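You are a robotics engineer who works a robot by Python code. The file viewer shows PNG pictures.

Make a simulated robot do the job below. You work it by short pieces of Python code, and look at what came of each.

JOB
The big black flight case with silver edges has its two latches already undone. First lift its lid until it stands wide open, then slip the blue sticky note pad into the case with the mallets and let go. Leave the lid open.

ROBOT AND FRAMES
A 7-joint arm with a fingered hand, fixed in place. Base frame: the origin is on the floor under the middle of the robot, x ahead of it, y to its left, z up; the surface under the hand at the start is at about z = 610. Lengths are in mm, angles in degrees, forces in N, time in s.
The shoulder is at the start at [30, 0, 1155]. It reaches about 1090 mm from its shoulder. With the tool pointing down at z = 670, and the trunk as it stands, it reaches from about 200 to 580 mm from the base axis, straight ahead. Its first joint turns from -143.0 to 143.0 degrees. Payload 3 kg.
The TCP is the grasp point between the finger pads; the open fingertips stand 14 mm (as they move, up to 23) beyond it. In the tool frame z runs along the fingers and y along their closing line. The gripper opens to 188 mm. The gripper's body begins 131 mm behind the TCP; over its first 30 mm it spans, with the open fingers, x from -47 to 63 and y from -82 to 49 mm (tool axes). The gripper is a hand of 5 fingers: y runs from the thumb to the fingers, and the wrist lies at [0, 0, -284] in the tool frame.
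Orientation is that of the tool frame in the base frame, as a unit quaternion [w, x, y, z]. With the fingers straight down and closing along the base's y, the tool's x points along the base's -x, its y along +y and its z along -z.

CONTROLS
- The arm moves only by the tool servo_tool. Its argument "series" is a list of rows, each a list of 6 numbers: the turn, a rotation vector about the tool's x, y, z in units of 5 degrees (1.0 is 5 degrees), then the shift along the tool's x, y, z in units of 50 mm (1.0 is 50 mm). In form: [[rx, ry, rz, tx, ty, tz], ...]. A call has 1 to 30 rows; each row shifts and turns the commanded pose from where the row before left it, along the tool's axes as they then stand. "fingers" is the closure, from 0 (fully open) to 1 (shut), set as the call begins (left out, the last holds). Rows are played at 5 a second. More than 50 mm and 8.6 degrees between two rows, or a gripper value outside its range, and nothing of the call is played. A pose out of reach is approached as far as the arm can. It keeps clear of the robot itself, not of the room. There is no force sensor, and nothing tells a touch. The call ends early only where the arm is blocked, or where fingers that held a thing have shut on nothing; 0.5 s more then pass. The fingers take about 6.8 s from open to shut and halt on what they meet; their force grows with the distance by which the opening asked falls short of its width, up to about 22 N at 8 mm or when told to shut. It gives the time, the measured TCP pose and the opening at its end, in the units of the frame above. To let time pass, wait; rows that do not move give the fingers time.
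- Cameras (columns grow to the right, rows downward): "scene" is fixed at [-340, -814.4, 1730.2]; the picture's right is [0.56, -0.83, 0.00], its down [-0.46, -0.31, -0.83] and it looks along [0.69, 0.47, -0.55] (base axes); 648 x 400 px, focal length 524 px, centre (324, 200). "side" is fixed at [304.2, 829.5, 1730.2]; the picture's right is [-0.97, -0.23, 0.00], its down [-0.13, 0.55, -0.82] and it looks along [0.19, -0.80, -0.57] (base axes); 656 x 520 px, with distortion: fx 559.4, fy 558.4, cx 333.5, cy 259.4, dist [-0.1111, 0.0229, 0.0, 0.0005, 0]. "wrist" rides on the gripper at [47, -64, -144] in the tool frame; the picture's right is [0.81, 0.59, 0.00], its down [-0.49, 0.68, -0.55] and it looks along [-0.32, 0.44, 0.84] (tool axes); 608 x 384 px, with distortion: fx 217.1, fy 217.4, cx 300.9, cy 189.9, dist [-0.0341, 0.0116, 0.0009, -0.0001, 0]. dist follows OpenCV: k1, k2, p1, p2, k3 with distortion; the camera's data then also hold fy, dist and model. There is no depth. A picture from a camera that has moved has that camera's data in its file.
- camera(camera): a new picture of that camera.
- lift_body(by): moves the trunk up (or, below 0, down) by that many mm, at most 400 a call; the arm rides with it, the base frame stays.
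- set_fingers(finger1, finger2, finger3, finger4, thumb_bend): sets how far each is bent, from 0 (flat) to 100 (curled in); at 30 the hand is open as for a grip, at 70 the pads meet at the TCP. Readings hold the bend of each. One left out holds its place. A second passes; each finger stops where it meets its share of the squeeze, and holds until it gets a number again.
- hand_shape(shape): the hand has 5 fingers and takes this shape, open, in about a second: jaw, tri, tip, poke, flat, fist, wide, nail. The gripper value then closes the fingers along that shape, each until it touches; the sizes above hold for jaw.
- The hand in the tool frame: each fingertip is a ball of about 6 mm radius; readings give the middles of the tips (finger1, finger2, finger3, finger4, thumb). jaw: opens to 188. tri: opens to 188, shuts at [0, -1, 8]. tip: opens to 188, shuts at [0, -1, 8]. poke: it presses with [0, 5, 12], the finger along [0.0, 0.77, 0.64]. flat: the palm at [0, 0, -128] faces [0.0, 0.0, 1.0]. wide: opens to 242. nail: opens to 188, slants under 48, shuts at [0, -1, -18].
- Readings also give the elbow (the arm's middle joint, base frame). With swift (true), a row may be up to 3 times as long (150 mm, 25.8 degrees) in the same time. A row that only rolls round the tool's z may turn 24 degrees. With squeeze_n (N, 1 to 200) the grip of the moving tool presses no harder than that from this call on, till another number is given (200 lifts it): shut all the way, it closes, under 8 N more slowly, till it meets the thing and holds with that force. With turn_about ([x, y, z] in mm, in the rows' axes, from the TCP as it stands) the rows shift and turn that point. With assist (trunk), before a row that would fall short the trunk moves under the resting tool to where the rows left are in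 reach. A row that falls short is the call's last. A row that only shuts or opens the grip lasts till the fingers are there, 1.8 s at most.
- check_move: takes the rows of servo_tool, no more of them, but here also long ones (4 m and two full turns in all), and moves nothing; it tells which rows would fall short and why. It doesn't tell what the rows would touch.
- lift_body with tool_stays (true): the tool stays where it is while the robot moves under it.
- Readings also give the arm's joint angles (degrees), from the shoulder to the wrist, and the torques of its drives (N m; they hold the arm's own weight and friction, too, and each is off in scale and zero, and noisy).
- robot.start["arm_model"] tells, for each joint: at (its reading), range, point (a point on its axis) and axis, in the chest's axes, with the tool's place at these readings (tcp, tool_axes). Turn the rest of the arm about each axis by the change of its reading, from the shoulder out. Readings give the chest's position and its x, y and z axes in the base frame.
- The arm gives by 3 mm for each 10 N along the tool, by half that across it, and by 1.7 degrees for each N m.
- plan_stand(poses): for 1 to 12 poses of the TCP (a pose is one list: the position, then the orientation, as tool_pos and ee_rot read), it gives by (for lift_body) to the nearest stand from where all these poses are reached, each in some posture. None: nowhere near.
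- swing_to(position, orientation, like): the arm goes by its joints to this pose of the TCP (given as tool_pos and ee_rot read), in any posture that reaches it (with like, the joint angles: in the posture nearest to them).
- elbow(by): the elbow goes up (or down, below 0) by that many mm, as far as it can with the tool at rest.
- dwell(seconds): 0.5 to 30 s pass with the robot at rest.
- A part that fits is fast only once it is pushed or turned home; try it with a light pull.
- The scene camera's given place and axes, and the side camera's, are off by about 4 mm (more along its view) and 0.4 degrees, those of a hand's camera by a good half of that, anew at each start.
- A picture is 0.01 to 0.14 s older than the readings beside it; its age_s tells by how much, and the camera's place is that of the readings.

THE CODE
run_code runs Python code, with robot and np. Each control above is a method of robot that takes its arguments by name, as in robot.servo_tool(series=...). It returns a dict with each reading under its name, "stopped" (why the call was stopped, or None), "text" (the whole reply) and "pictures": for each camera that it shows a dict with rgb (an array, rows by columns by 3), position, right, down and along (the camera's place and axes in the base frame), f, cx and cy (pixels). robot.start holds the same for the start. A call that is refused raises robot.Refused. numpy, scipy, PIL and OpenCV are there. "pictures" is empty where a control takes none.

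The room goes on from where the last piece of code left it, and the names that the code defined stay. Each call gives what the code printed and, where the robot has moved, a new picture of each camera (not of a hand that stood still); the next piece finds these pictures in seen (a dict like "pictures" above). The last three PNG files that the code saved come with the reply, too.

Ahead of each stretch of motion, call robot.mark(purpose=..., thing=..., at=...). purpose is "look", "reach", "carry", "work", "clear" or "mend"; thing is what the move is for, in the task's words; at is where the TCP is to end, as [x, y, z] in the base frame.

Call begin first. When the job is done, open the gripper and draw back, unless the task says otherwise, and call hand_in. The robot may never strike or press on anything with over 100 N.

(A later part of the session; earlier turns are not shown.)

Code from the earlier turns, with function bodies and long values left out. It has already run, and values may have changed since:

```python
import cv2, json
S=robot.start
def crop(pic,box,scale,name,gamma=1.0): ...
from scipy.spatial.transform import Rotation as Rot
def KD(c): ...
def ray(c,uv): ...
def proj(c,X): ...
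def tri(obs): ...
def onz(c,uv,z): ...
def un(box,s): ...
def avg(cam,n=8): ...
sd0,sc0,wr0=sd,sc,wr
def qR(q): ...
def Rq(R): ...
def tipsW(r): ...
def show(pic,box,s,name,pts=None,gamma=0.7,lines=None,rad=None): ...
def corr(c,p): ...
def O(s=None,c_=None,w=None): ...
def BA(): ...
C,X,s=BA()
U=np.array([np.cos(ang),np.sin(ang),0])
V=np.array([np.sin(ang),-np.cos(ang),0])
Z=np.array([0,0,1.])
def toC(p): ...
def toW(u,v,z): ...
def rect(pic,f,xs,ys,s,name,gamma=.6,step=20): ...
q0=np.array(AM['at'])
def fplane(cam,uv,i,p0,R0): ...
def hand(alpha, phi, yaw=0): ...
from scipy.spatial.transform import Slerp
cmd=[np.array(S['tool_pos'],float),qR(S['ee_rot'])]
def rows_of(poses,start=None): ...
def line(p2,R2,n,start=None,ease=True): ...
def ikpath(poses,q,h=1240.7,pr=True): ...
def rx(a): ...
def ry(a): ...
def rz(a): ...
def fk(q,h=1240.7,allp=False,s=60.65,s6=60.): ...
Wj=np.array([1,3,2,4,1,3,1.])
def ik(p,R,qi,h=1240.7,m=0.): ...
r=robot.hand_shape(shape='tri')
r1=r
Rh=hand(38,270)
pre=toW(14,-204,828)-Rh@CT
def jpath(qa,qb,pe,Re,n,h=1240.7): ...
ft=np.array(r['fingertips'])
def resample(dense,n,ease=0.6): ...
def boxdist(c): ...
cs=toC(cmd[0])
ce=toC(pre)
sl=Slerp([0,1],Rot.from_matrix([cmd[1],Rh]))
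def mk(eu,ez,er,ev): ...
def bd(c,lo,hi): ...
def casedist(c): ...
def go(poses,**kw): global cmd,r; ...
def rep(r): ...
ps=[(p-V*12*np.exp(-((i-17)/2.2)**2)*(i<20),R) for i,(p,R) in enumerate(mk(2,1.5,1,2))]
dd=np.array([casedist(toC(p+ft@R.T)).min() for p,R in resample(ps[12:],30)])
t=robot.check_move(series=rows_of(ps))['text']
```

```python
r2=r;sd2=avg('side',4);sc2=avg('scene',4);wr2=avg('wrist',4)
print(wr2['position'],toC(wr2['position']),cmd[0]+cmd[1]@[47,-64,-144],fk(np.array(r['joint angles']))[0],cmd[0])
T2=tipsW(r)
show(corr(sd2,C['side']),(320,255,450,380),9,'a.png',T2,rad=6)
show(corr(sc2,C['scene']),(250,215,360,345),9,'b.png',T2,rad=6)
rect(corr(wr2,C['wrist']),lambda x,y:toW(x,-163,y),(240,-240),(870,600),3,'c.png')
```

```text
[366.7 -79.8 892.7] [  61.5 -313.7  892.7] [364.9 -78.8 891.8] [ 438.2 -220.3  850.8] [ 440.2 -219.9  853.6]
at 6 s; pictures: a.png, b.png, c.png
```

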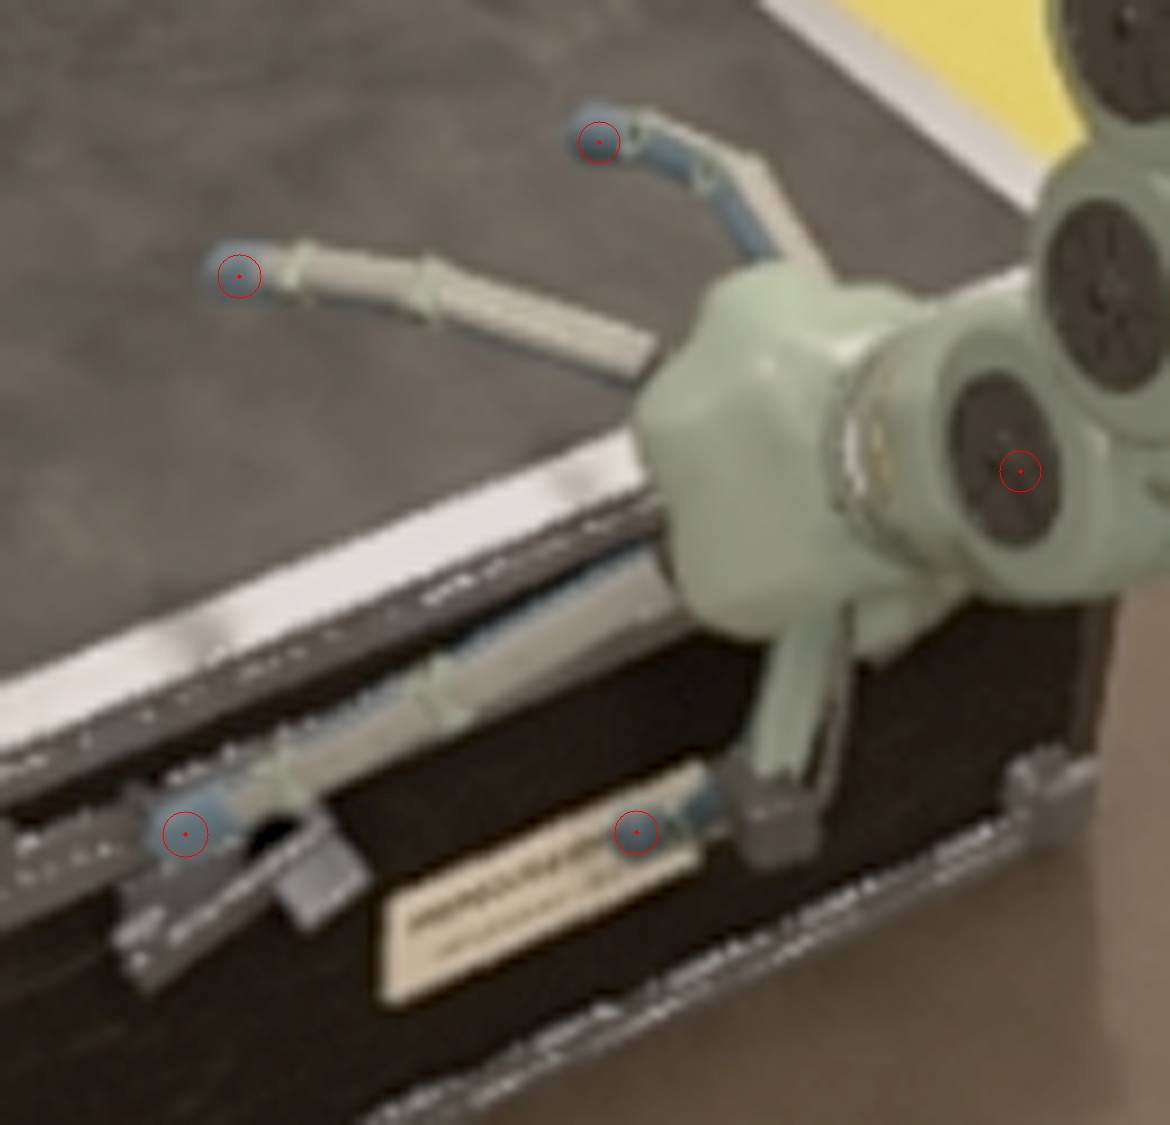

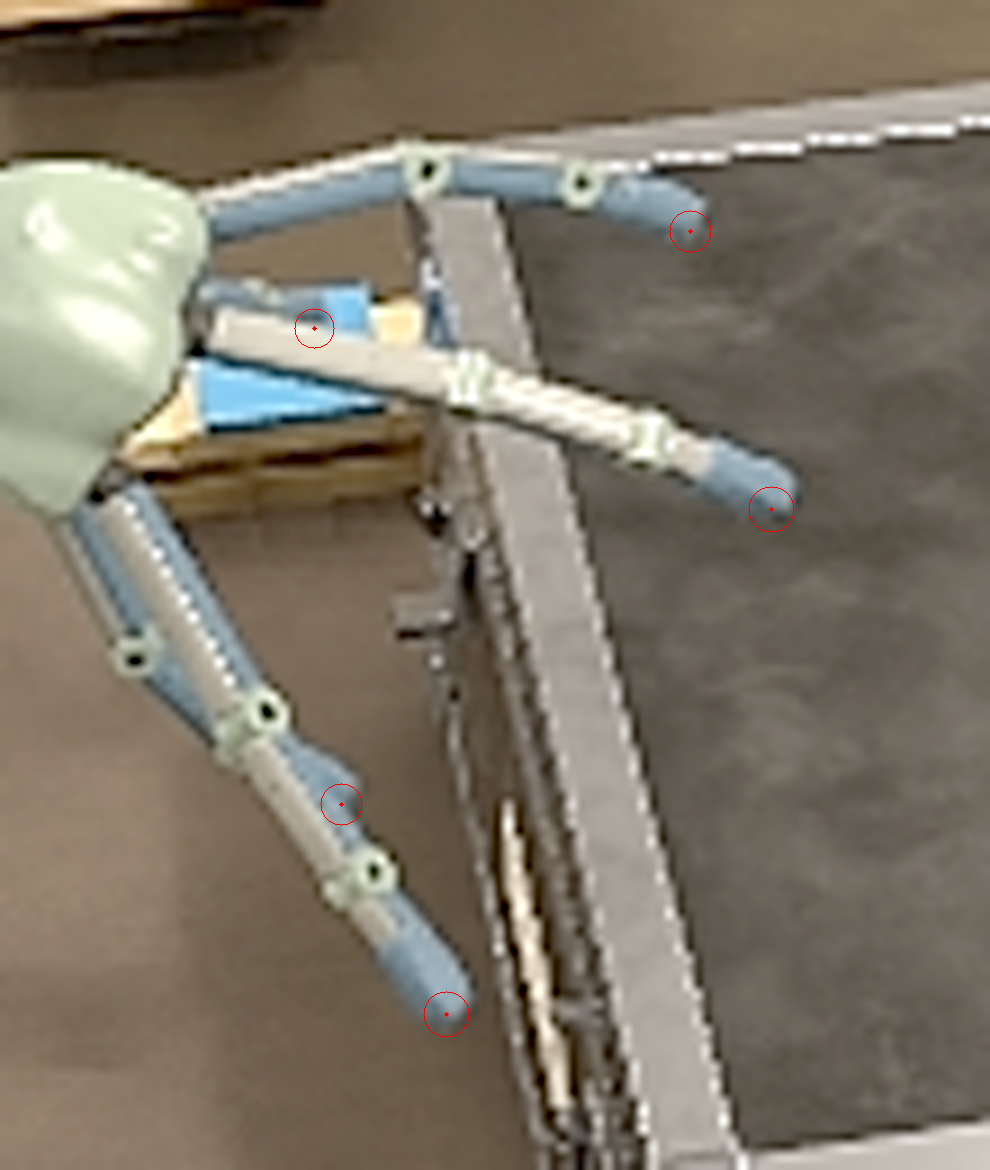

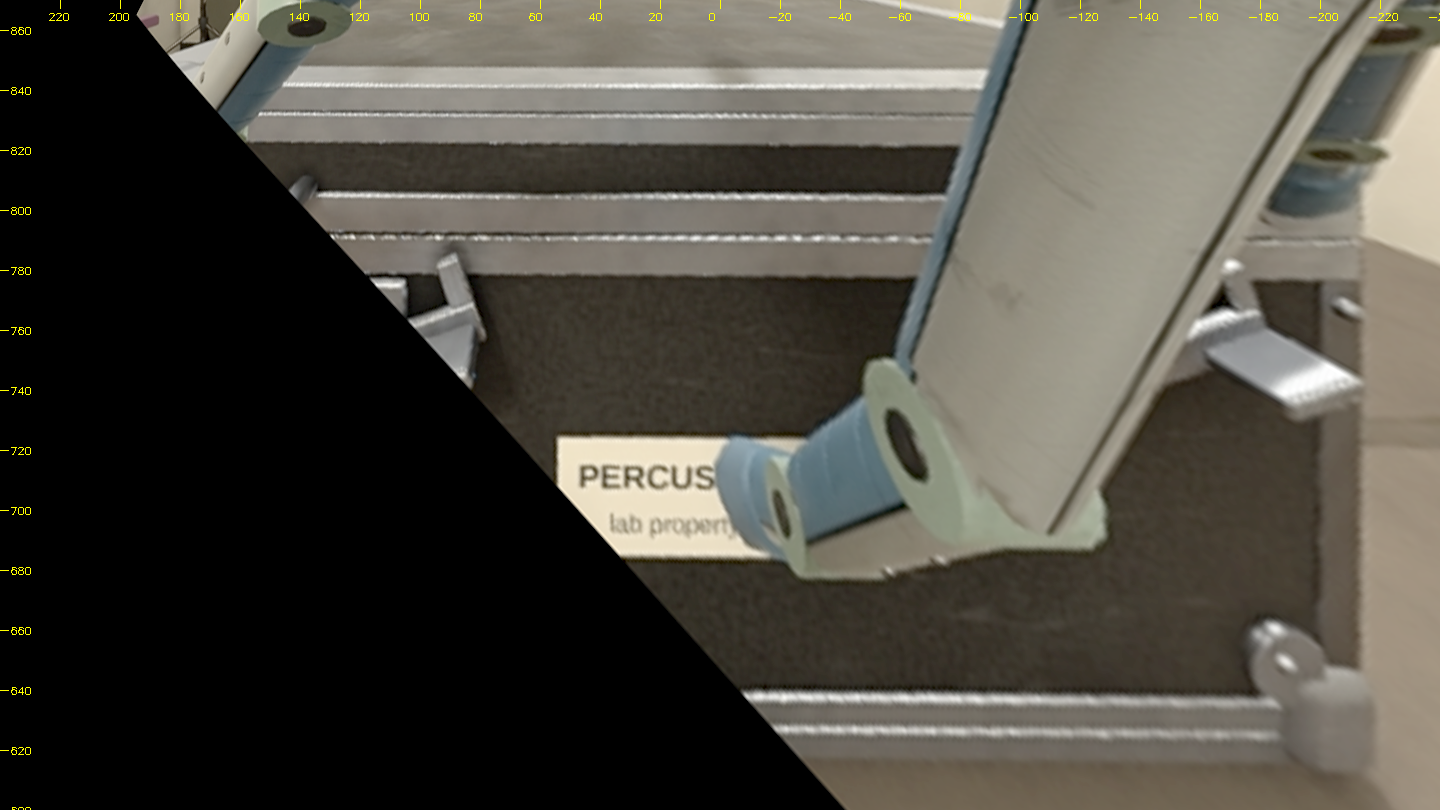

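```python
CT=np.array([0,-45.4,-19.])
def cpose(v,z,al=38,uu=14):
    R=hand(al,270);return (toW(uu,v,z)-R@CT,R)
def jac(q,h,X):
    # per-drive (mean over segments) jacobian for a point X on the hand, and gravity regressors
    p=np.array([29.3,0,h-2]);R=rz(-q[0]);ax=[(0,p,-Z)];cm=[]
    for j,M,k in [(1,ry(q[1]),1)]*3+[(2,rx(q[2]),0)]*2+[(3,ry(q[3]),1)]*4:
        ax.append((j,p,R[:,k]));R=R@M;cm.append(p+30*R[:,2]);p=p+60.65*R[:,2]
    ax.append((4,p,R[:,2]));R=R@rz(q[4]);cm.append(p+30*R[:,2]);p=p+60*R[:,2]
    for i in range(3):
        ax.append((5,p,R[:,1]));R=R@ry(q[5]);cm.append(p+30*R[:,2]);p=p+60*R[:,2]
    ax.append((6,p,R[:,2]));cm.append(p+80*R[:,2])
    J=np.zeros((7,3));G=np.zeros((7,14))
    for i,(j,o,a_) in enumerate(ax):
        J[j]+=np.cross(a_,X-o)/1000/Wj[j]
        for k in range(max(0,i-1),14): G[j,k]+=np.cross(a_,cm[k]-o)[2]/1000*9.81/Wj[j]
    return J,np.c_[G[:,:5].sum(1),G[:,5:13].sum(1),G[:,13]]
free=[S,r1,r2]
def fitg():
    Gs=np.vstack([jac(x['joint angles'],x['chest position'][2],np.zeros(3))[1] for x in free]);ts=np.concatenate([x['joint torques'] for x in free])
    m=np.linalg.lstsq(Gs,ts,rcond=None)[0];return m,np.round(Gs@m-ts,2).tolist()
mg,e=fitg();print(mg.tolist(),e)
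def force(r,Xt=CT,ref=None):
    X=np.array(r['tool_pos'])+qR(r['ee_rot'])@Xt
    J,G=jac(r['joint angles'],r['chest position'][2],X);d=np.array(r['joint torques'])-G@mg
    if ref is not None: d-=np.array(ref['joint torques'])-jac(ref['joint angles'],ref['chest position'][2],X)[1]@mg
    F=np.linalg.lstsq(J,d,rcond=None)[0];print('force by hand (u,v,z)',np.array([F@U,F@V,F[2]]),'res',np.round(J@F-d,2).tolist())
ps=[cpose(-198,825),cpose(-188,820),cpose(-179,816),cpose(-173,814),cpose(-169,814),cpose(-166,814),cpose(-163.5,814)]
go(ps);force(r,ref=r2)
```

```text
[1.1552552146844404, 0.46504722427061096, -0.37066455196676257] [-0.16, 0.75, 1.18, -0.58, -0.15, -0.25, 0.04, -0.24, 0.59, 1.44, -0.44, -0.14, -0.3, 0.03, 0.35, -0.92, 1.66, -0.53, 0.14, 1.16, 0.04]
stopped None t 7.4 tcp(case) [  12.4 -121.2  837.8] err [-1.6 -0.6 -0.3] rot err [0.33, -0.05, 0.32]
q [7.3, 26.4, 21.7, 33.2, 0.5, -28.7, -8.9] tau [0.67, -17.4, -1.85, -10.94, -0.09, -4.73, -0.09] chest [-0.4, 1.0, 1240.6]
bend [0.0, 30.0, 30.0, 0.0, 30.0] open 187.7 tips [[140.3, -46.3, -20.7], [59.3, 81.4, 8.5], [-58.6, 80.9, 8.1], [-139.4, -45.8, -20.4], [-0.4, -99.6, 8.2]]
[[153.0, -165.5, 814.9], [71.3, -63.8, 896.6], [-46.6, -64.9, 896.0], [-126.7, -166.1, 814.0], [12.6, -176.5, 754.6]]
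force by hand (u,v,z) [  2.5  28.1 -13.8] res [1.59, 0.12, -0.96, 0.69, -1.46, -0.38, 0.15]
at 7 s; pictures: scene, wrist, side
```

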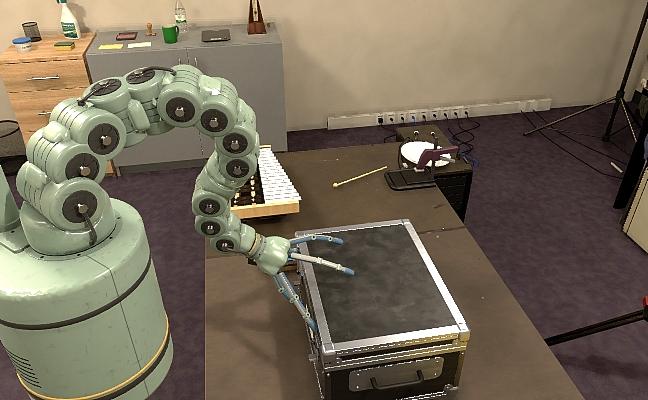

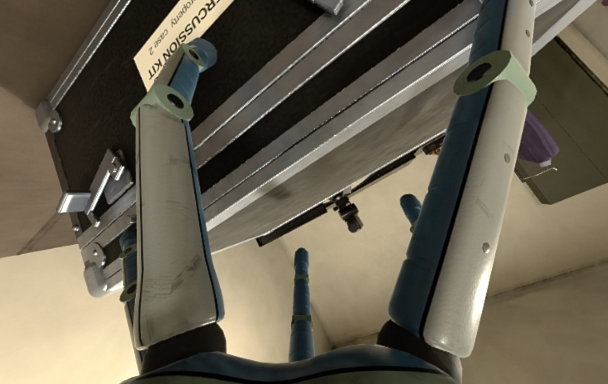

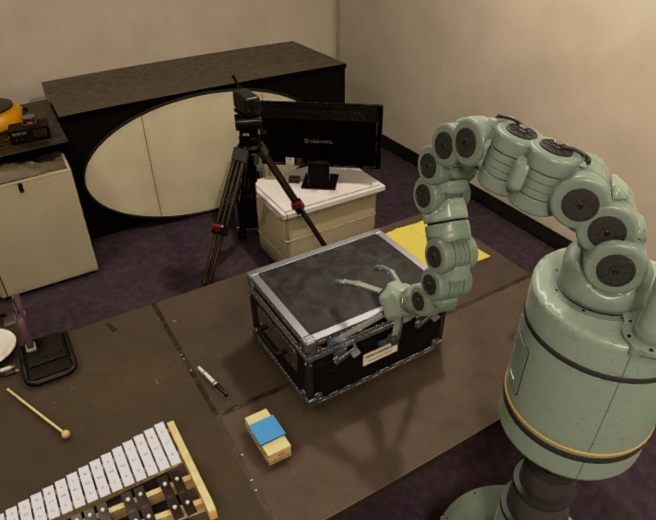

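```python
r3=r
_jac=jac
def jac(q,h,X):
    J,G=_jac(q,h,X);return J*Wj[:,None],G*Wj[:,None]
mg,e=fitg();print(mg.tolist(),e);force(r,ref=r2)
def shift(p1,p2,box):
    x0,y0,x1,y1=box
    g=lambda p:cv2.cvtColor(p['rgb'][y0:y1,x0:x1],cv2.COLOR_RGB2GRAY).astype(np.float32)
    w=np.eye(2,3,dtype=np.float32);cc,w=cv2.findTransformECC(g(p1),g(p2),w,cv2.MOTION_TRANSLATION);return round(cc,3),np.round(w[:,2],2).tolist()
print(shift(sc0,seen['scene'],(340,365,465,400)),shift(sd0,seen['side'],(250,330,325,408)))
rect(corr(seen['wrist'],C['wrist']),lambda x,y:toW(x,-161,y),(140,-240),(870,600),3,'c.png')
```

```text
[0.4832068636186754, 0.1596784820126519, -0.22773160750260155] [-0.16, 1.06, 0.49, -0.96, -0.15, -0.13, 0.04, -0.24, 0.9, 0.75, -0.82, -0.14, -0.18, 0.03, 0.35, -1.39, 1.8, 0.03, 0.18, 1.52, 0.04]
force by hand (u,v,z) [-0.3  6.4 -1. ] res [-0.04, 0.19, -0.29, 0.05, -0.18, -0.41, 0.04]
(1.0, [-0.009999999776482582, 0.0]) (1.0, [-0.019999999552965164, -0.019999999552965164])
at 7 s; pictures: c.png
```

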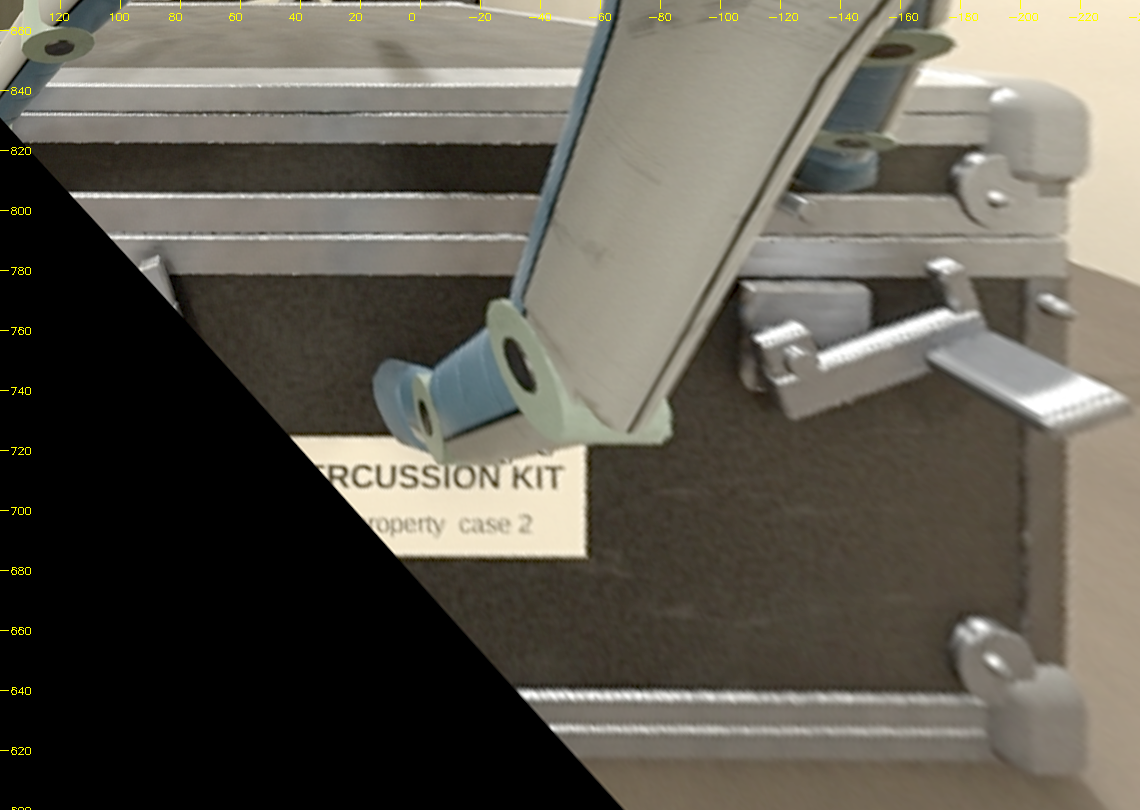

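```python
H=np.array([163.,791.])
def lid2c(vl,zl,th):
    # point given in closed-lid case coordinates -> case coordinates at opening th
    t=np.radians(th);d=np.array([vl,zl])-H
    return H+np.array([d[0]*np.cos(t)+d[1]*np.sin(t),-d[0]*np.sin(t)+d[1]*np.cos(t)])
def c2lid(v,z,th): return lid2c(v,z,-th)
robot.mark(purpose='work',thing='lid of the flight case',at=[float(x) for x in toW(14,270,1085)])
ps=[cpose(-161.5,814),cpose(-160,814)]+[cpose(*lid2c(-160,814,t)) for t in(0.4,1,1.8,2.7,3.6,4.5)]
go(ps);force(r,ref=r2)
print(shift(sc0,seen['scene'],(340,375,465,400)),shift(sd0,seen['side'],(250,330,325,408)))
rect(corr(seen['wrist'] if 'wrist' not in r['pictures'] else r['pictures']['wrist'],C['wrist']),lambda x,y:toW(x,-161,y),(140,-240),(900,650),3,'c.png')
```

```text
stopped None t 9.5 tcp(case) [  13.3 -120.7  861.3] err [-0.7 -6.4 -2. ] rot err [0.81, -0.3, 0.41]
q [10.4, 24.6, 20.7, 34.2, 2.4, -28.6, -11.5] tau [1.66, -31.54, -3.56, -29.88, -1.33, -12.67, -0.34] chest [-0.6, 1.3, 1240.6]
bend [0.0, 30.0, 30.0, 0.0, 30.0] open 187.7 tips [[142.3, -45.9, -22.9], [59.3, 81.4, 8.5], [-58.6, 80.9, 8.1], [-139.4, -45.8, -20.4], [-0.4, -99.6, 8.2]]
[[156.1, -166.0, 840.2], [72.0, -62.5, 919.5], [-45.9, -64.1, 919.1], [-125.6, -166.5, 838.1], [13.6, -176.7, 778.6]]
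force by hand (u,v,z) [ 1.1 15.6  1.3] res [-0.4, 0.2, -0.06, 0.05, -0.06, -0.48, 0.35]
(1.0, [-0.019999999552965164, 0.009999999776482582]) (1.0, [-0.019999999552965164, -0.019999999552965164])
at 9 s; pictures: scene, wrist, side, c.png
```

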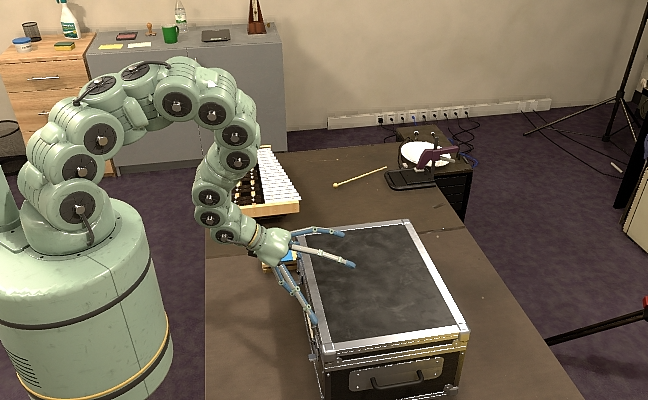

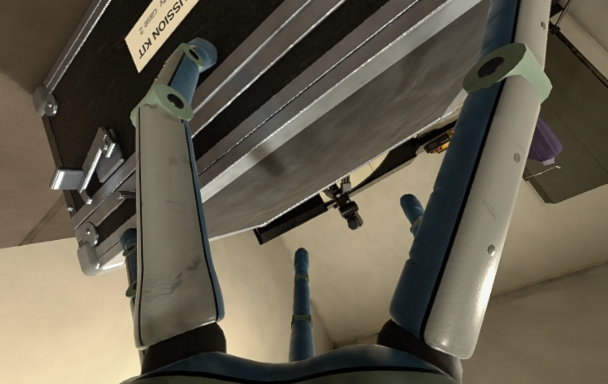

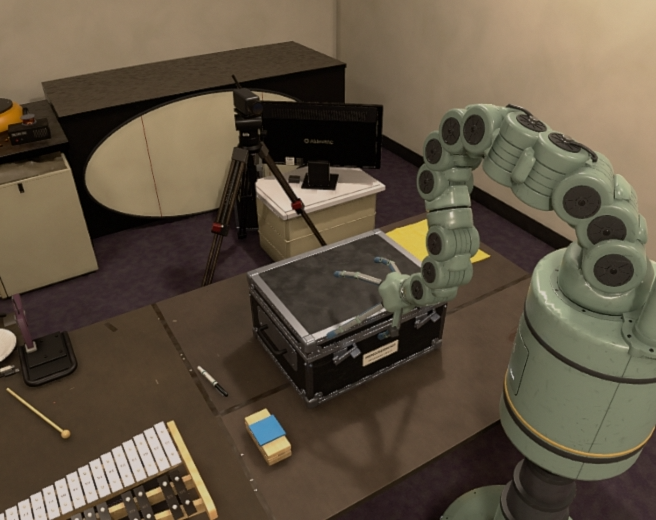

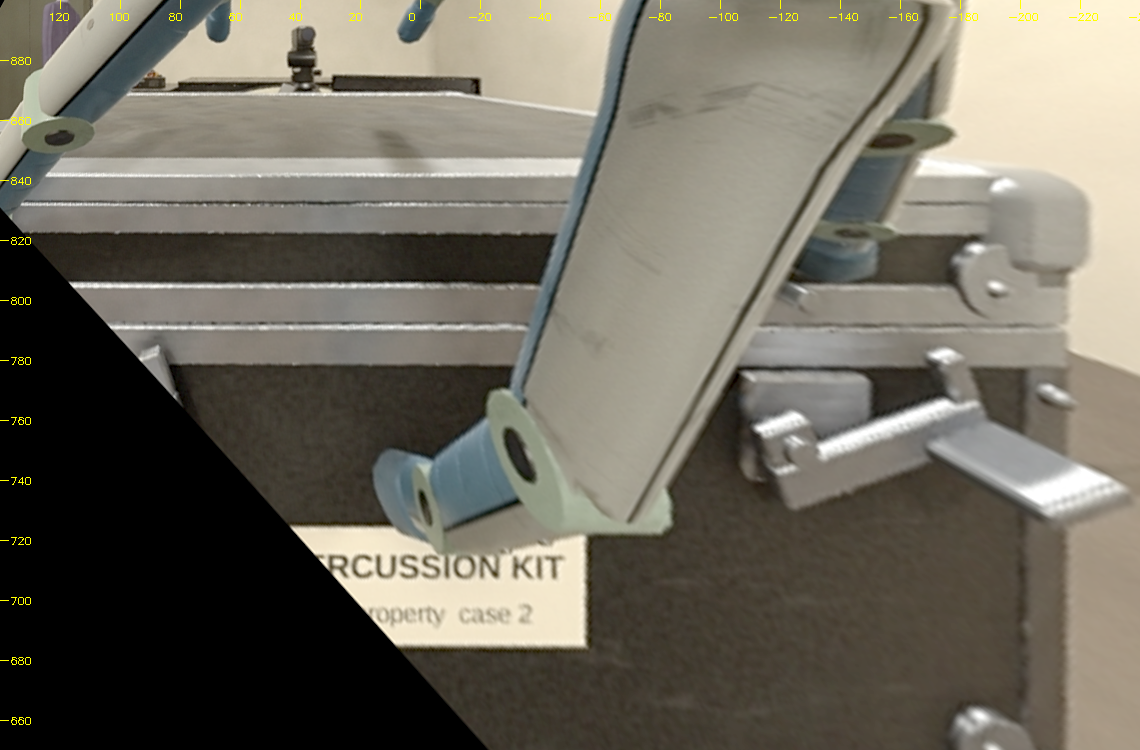

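```python
r4=r;wr4=avg('wrist',4);sc4=avg('scene',4);sd4=avg('side',4)
rect(corr(wr4,C['wrist']),lambda x,y:toW(x,-161,y),(160,-240),(900,700),3.5,'c.png')
show(wr4,(60,150,170,290),8,'a.png',tipsW(r),gamma=.5,rad=6)
show(wr2,(370,0,480,60),10,'b.png',gamma=.5)
X4=np.array(r['tool_pos'])+qR(r['ee_rot'])@CT
print(np.round(jac(r['joint angles'],1240.6,X4)[0]@np.array([U,V,Z]).T,2).tolist())
print(shift(sc0,sc4,(340,320,465,350)),shift(sd0,sd4,(250,265,310,330)))
```

```text
[[-0.45, 0.13, 0.0], [-0.76, -1.12, -1.23], [-0.36, -0.06, -0.07], [0.31, -1.93, -0.62], [-0.33, -0.05, -0.05], [0.2, -0.75, -0.56], [0.04, 0.0, 0.0]]
(0.996, [-0.11999999731779099, -0.05999999865889549]) (0.999, [0.029999999329447746, -0.0])
at 9 s; pictures: c.png, a.png, b.png
```

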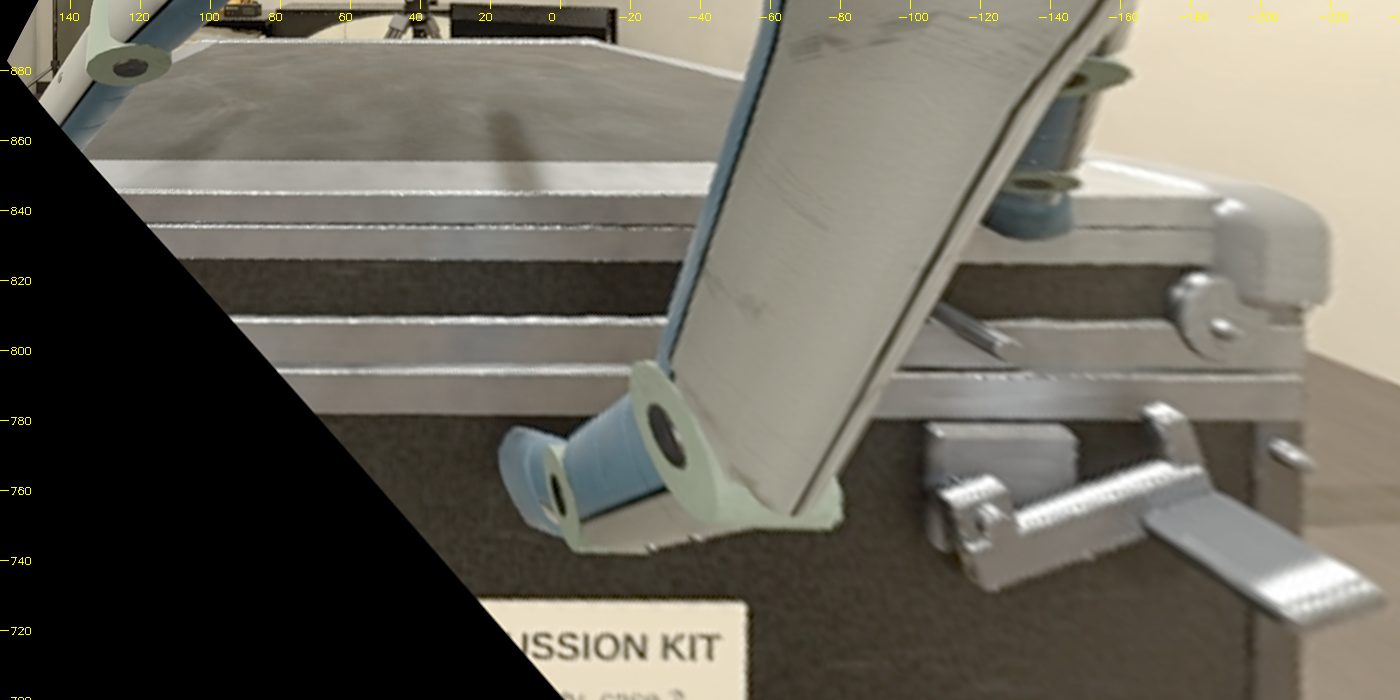

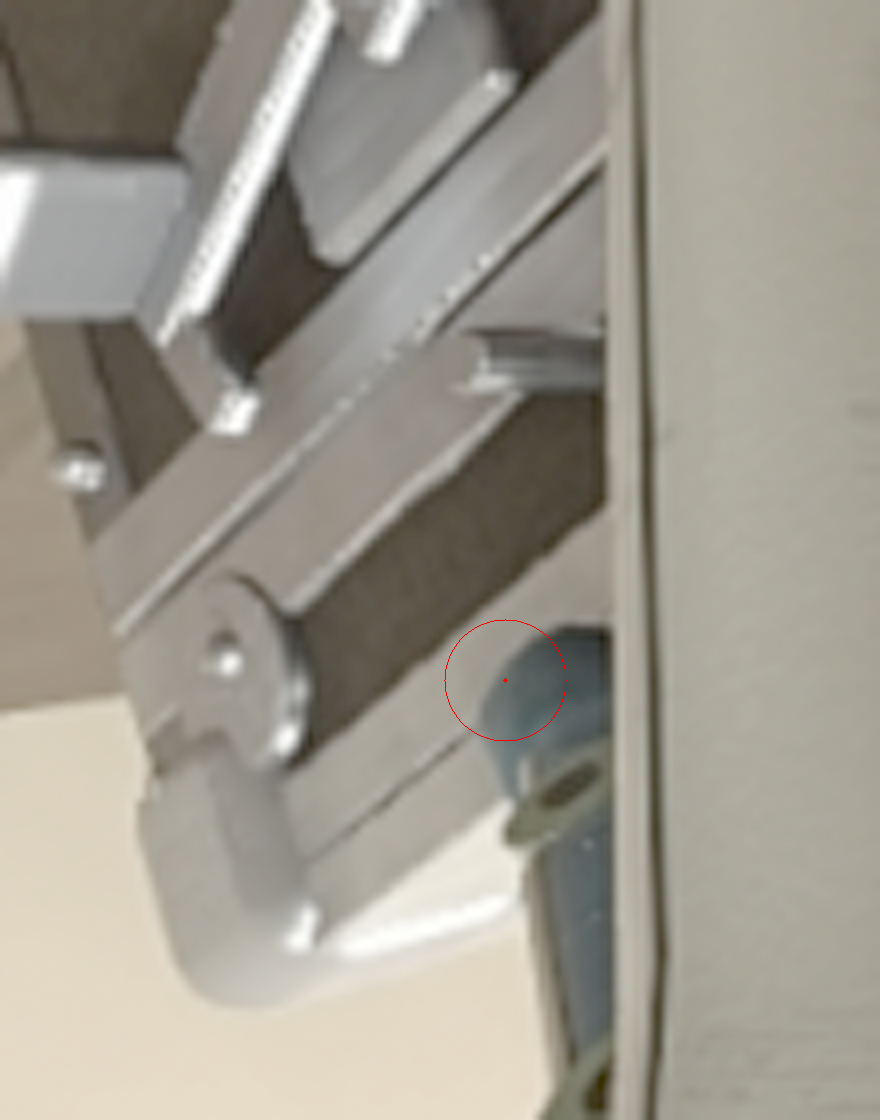

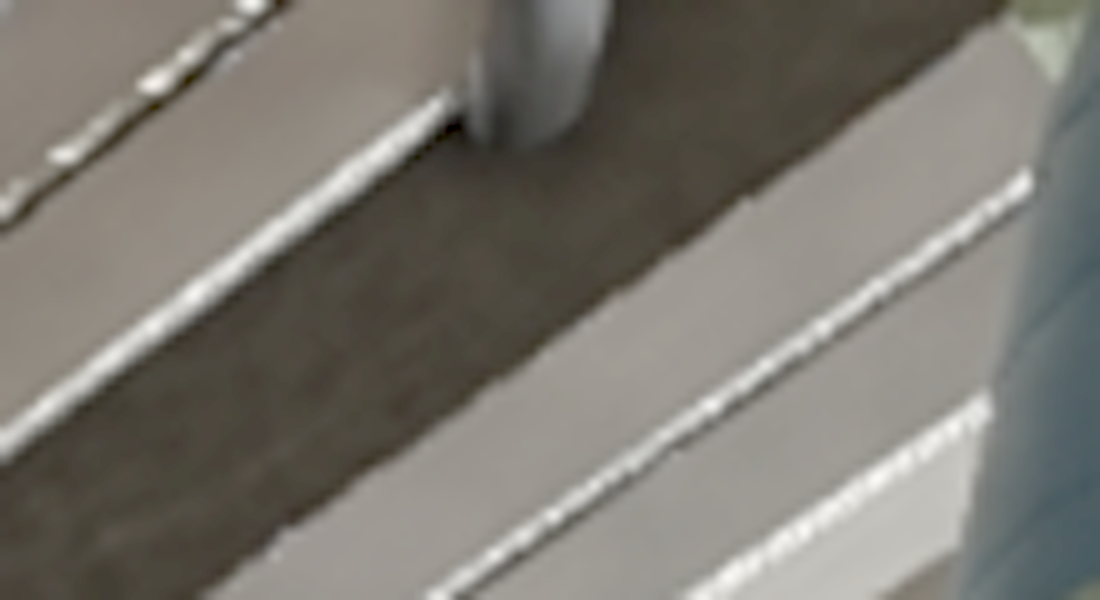

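```python
robot.mark(purpose='mend',thing='lid of the flight case',at=[float(x) for x in cpose(-158,792,uu=34)[0]])
ps=[cpose(-168,838,uu=14),cpose(-179,832,uu=17),cpose(-186,820,uu=23),cpose(-188,806,uu=29),cpose(-185,796,uu=33),cpose(-179,792,uu=34),cpose(-172,792,uu=34),cpose(-167,792,uu=34),cpose(-163.5,792,uu=34)]
t=robot.check_move(series=rows_of(ps))['text'];print(t)
if t.startswith('every'):
    go(ps);force(r,ref=r2);r5=r;wr5=avg('wrist',3)
    rect(corr(wr5,C['wrist']),lambda x,y:toW(x,-161,y),(0,-240),(870,730),5,'c.png')
    show(corr(avg('scene',3),C['scene']),(280,290,340,365),12,'b.png',tipsW(r),rad=6)
```

```text
every row is in reach
fingertips at the last pose, as now bent (base frame): [[551.0, -103.0, 795.0], [566.0, -234.0, 876.0], [482.0, -318.0, 876.0], [354.0, -304.0, 793.0], [445.0, -197.0, 734.0]]
stopped None t 11.8 tcp(case) [  33.6 -122.9  817.9] err [-0.4 -2.3  1.8] rot err [0.29, 0.16, 0.13]
q [-3.1, 27.6, 25.3, 31.0, 1.4, -27.0, -6.0] tau [0.19, -17.57, -2.03, -12.32, -0.15, -5.23, 0.04] chest [-0.4, 1.0, 1240.6]
bend [0.0, 30.0, 30.0, 0.0, 30.0] open 187.7 tips [[139.5, -45.4, -19.6], [59.3, 81.4, 8.5], [-58.6, 80.9, 8.1], [-141.4, -46.2, -21.4], [-0.4, -99.6, 8.2]]
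[[173.1, -166.5, 794.9], [92.7, -65.8, 876.7], [-25.2, -66.3, 876.2], [-107.8, -168.2, 794.4], [33.4, -178.1, 734.6]]
force by hand (u,v,z) [ 0.4  7.  -1.2] res [0.36, 0.09, -0.33, 0.07, -0.28, -0.22, -0.07]
at 12 s; pictures: scene, wrist, side, c.png, b.png
```

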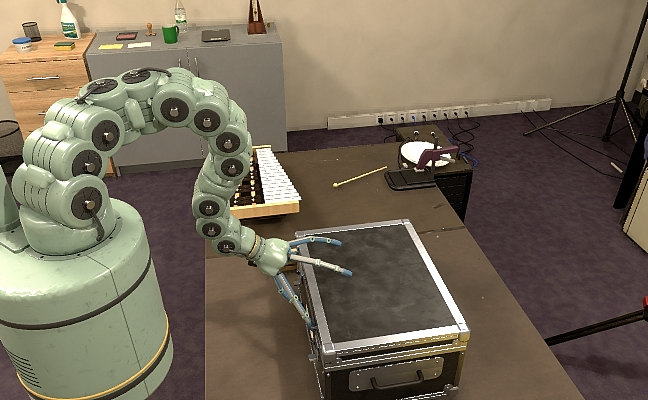

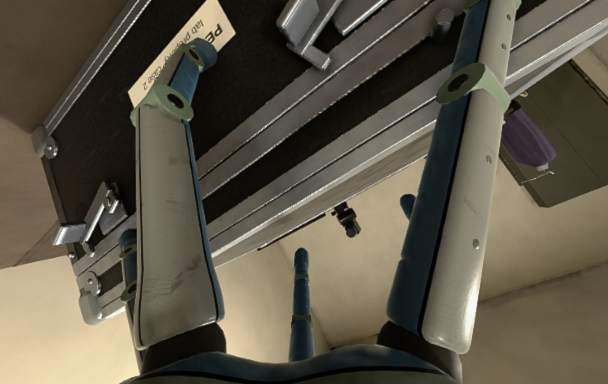

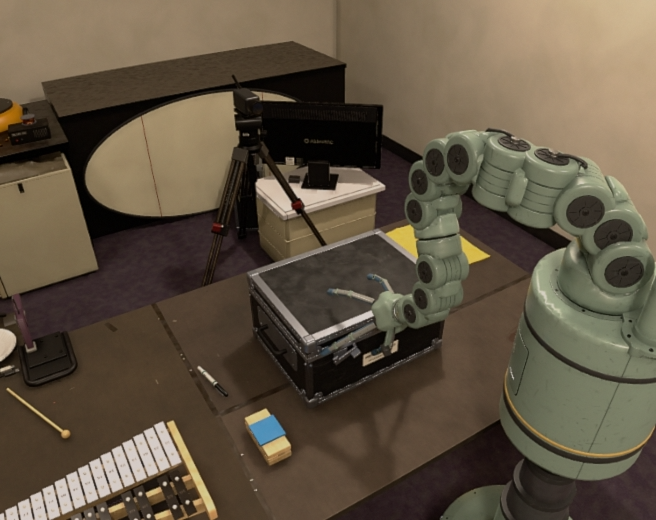

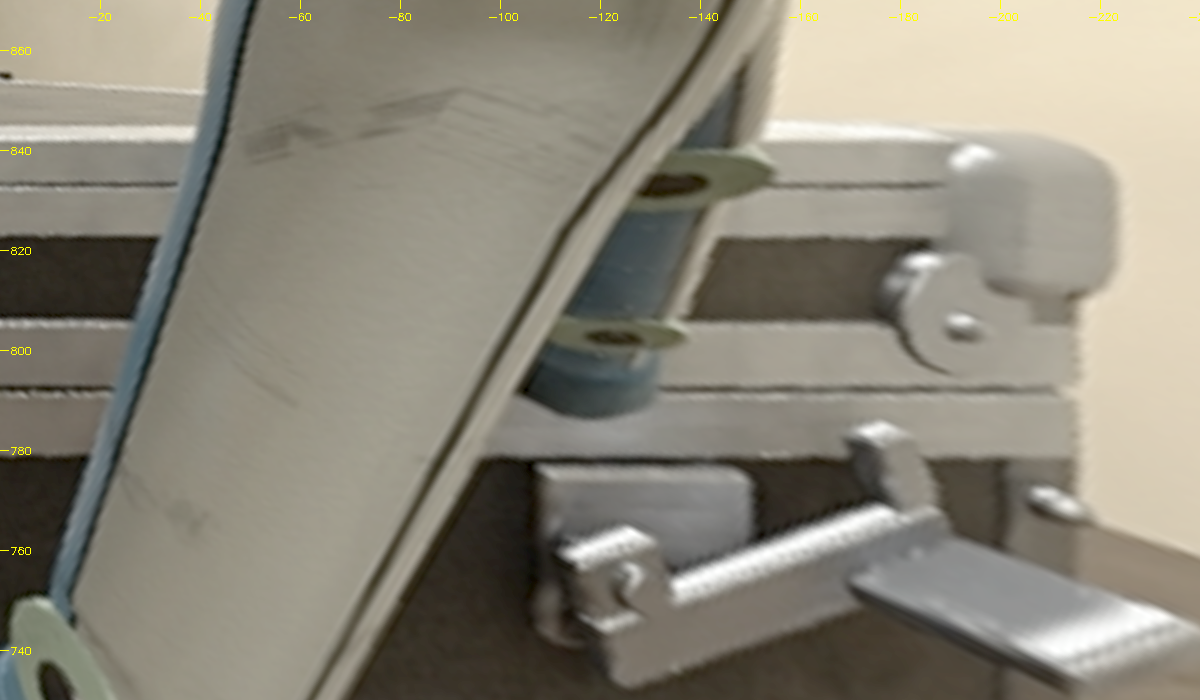

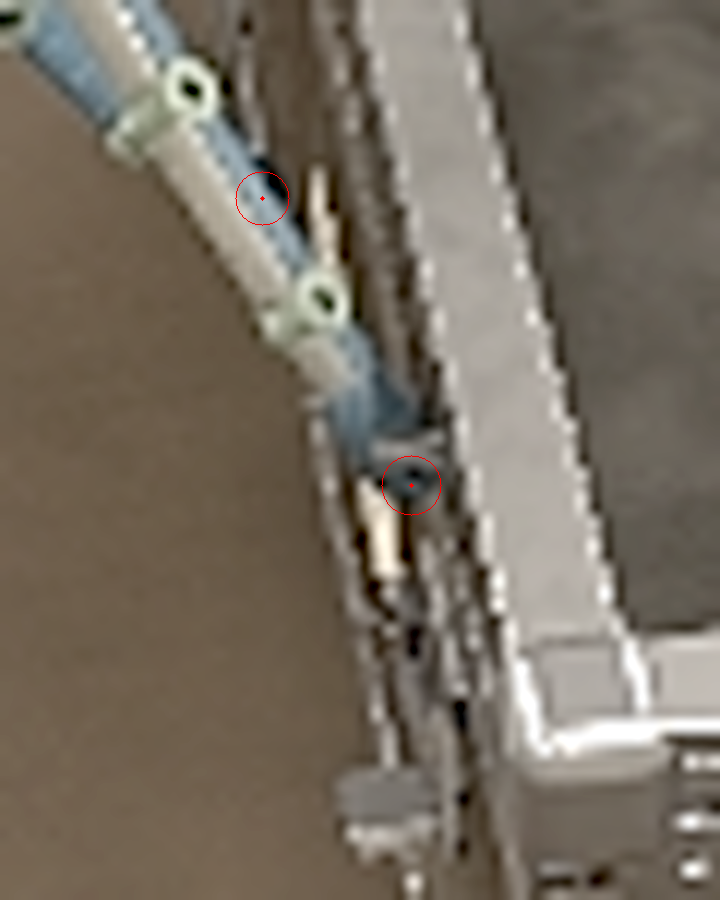

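```python
robot.mark(purpose='work',thing='lid of the flight case',at=[float(x) for x in toW(30,270,1085)])
ps=[cpose(-160,792.5,uu=33.5),cpose(-157,794,uu=33)]+[cpose(*lid2c(-156,794,t),uu=32.5) for t in(0.4,0.9,1.5,2.1,2.7)]
go(ps);force(r,ref=r2);r6=r
wr6=avg('wrist',3);sc6=avg('scene',3)
print(shift(sc0,sc6,(340,375,465,400)))
rect(corr(wr6,C['wrist']),lambda x,y:toW(x,-161,y),(200,-240),(880,730),3,'c.png')
show(corr(sc6,C['scene']),(280,290,340,365),12,'b.png',tipsW(r),rad=6)
```

```text
stopped None t 13.7 tcp(case) [  30.9 -119.6  830.1] err [-1.6 -7.  -3. ] rot err [0.78, -0.7, 1.47]
q [-0.5, 26.5, 25.2, 31.6, 2.1, -27.0, -8.0] tau [0.21, -31.14, -4.9, -28.79, -1.6, -12.41, -0.84] chest [-0.7, 1.1, 1240.6]
bend [0.0, 30.0, 30.0, 0.0, 30.0] open 187.7 tips [[146.1, -46.7, -26.1], [59.3, 81.4, 8.5], [-58.6, 80.9, 8.1], [-139.2, -45.0, -18.7], [-0.4, -99.6, 8.2]]
[[178.5, -165.4, 811.9], [88.0, -60.5, 889.0], [-29.8, -64.1, 887.3], [-106.8, -165.9, 805.0], [33.0, -175.5, 747.3]]
force by hand (u,v,z) [ 3.4 15.1  0.9] res [0.24, -0.08, 0.27, 0.01, -0.3, 0.14, 0.97]
(0.999, [-0.0, -0.0])
at 14 s; pictures: scene, wrist, side, c.png, b.png
```

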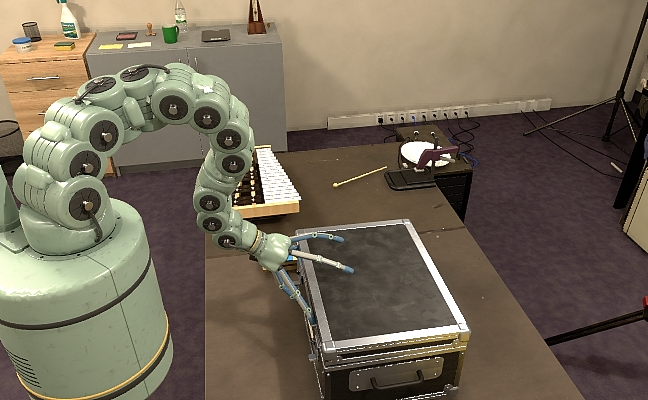

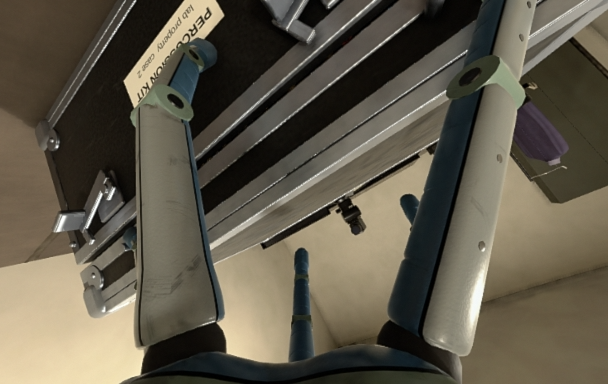

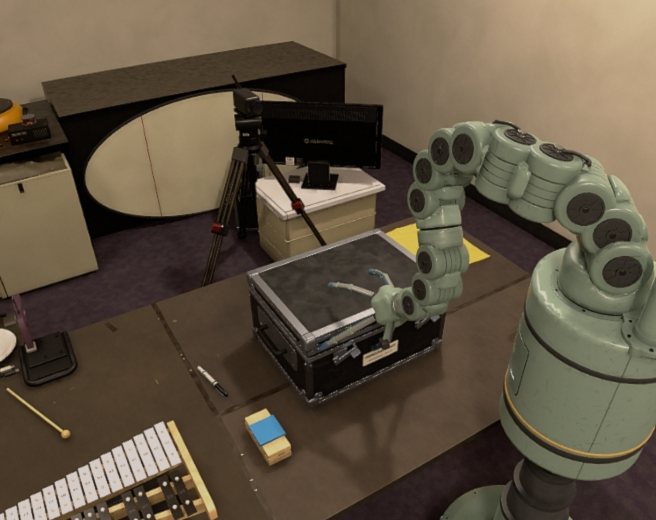

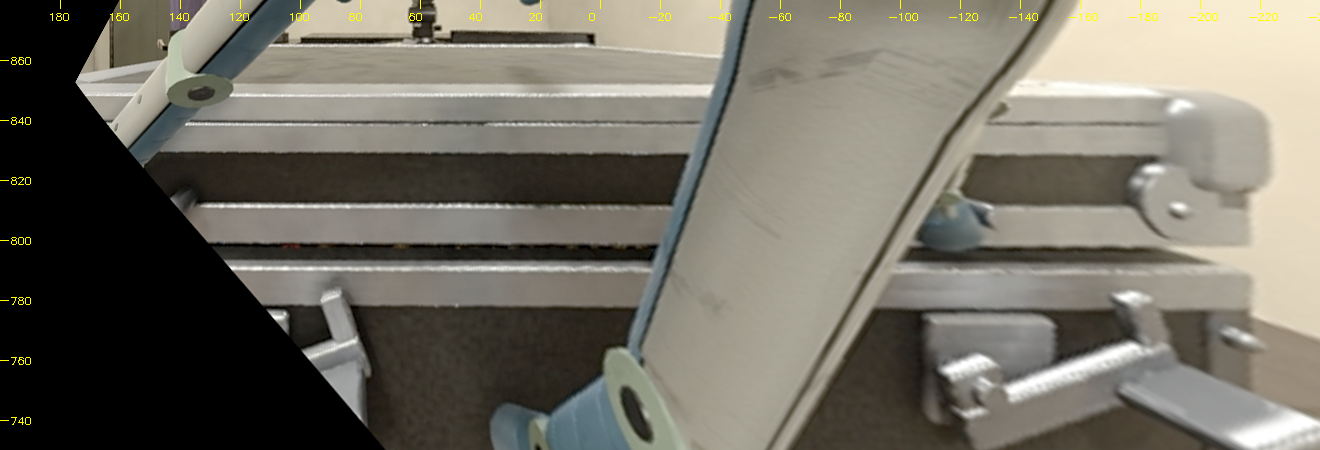

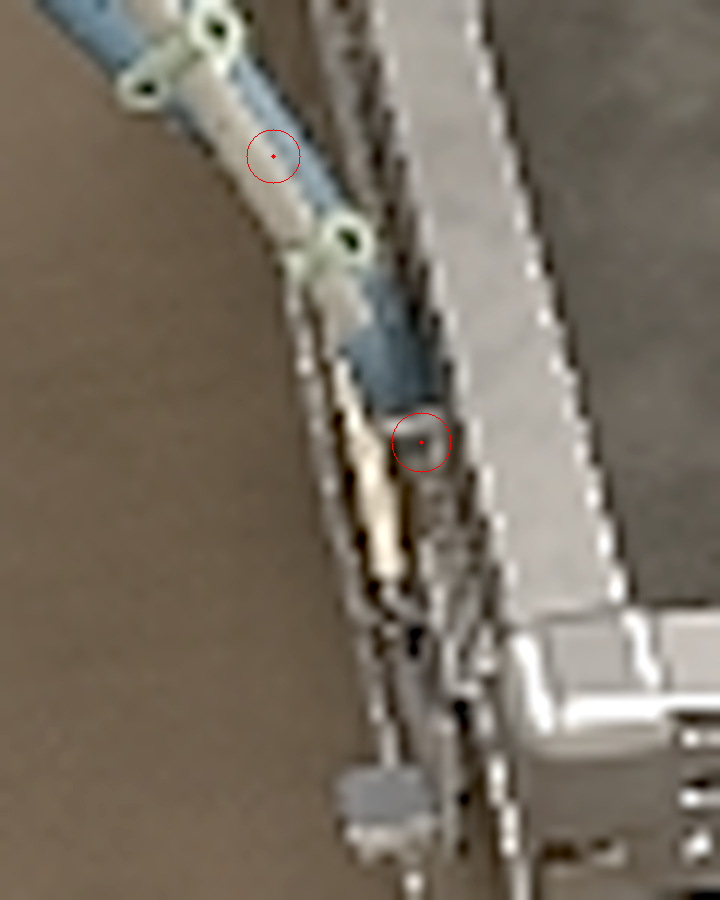

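```python
ps=[cpose(*lid2c(-156.5,794,t),uu=32) for t in(3.3,4.3,5.6,7.1,8.7,10.3,11.8,13.1,14)]
go(ps);force(r,ref=r2);r7=r
wr7=avg('wrist',3);sc7=avg('scene',3);sd7=avg('side',3)
print(shift(sc0,sc7,(340,375,465,400)))
def lidlines(th):
    L=[]
    cs=[(-162,791),(-162,840),(162,840),(162,791)]
    for uu in(-214,214):
        pp=[toW(uu,*lid2c(*c_,th)) for c_ in cs];L+=[(pp[i],pp[(i+1)%4]) for i in range(4)]
    for c_ in cs[:3]: L.append((toW(-214,*lid2c(*c_,th)),toW(214,*lid2c(*c_,th))))
    return L
show(corr(sc7,C['scene']),(240,180,490,400),5,'b.png',tipsW(r),rad=6,lines=lidlines(12.6))
show(corr(sd7,C['side']),(230,200,470,420),5,'a.png',tipsW(r),rad=6,lines=lidlines(12.6))
```

```text
stopped None t 15.9 tcp(case) [  32.8 -109.6  894.1] err [ 0.8 -6.3 -1.2] rot err [0.53, 0.27, 1.5]
q [9.4, 22.3, 21.9, 34.5, 5.1, -27.4, -15.2] tau [2.65, -26.37, -3.78, -27.68, -0.68, -11.58, -0.78] chest [-0.8, 0.7, 1241.3]
bend [0.0, 30.0, 30.0, 0.0, 30.0] open 187.7 tips [[144.9, -47.0, -24.9], [59.3, 81.4, 8.5], [-58.6, 80.9, 8.1], [-143.6, -45.2, -22.7], [-0.4, -99.6, 8.2]]
[[178.7, -156.6, 876.3], [90.0, -51.6, 953.9], [-27.9, -53.7, 950.9], [-109.7, -157.3, 869.5], [35.0, -165.3, 811.1]]
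force by hand (u,v,z) [-0.8 14.3  0.7] res [-0.45, 0.15, 0.34, 0.04, -0.22, -0.44, 0.72]
(0.999, [-0.009999999776482582, -0.009999999776482582])
at 16 s; pictures: scene, wrist, side, b.png, a.png
```

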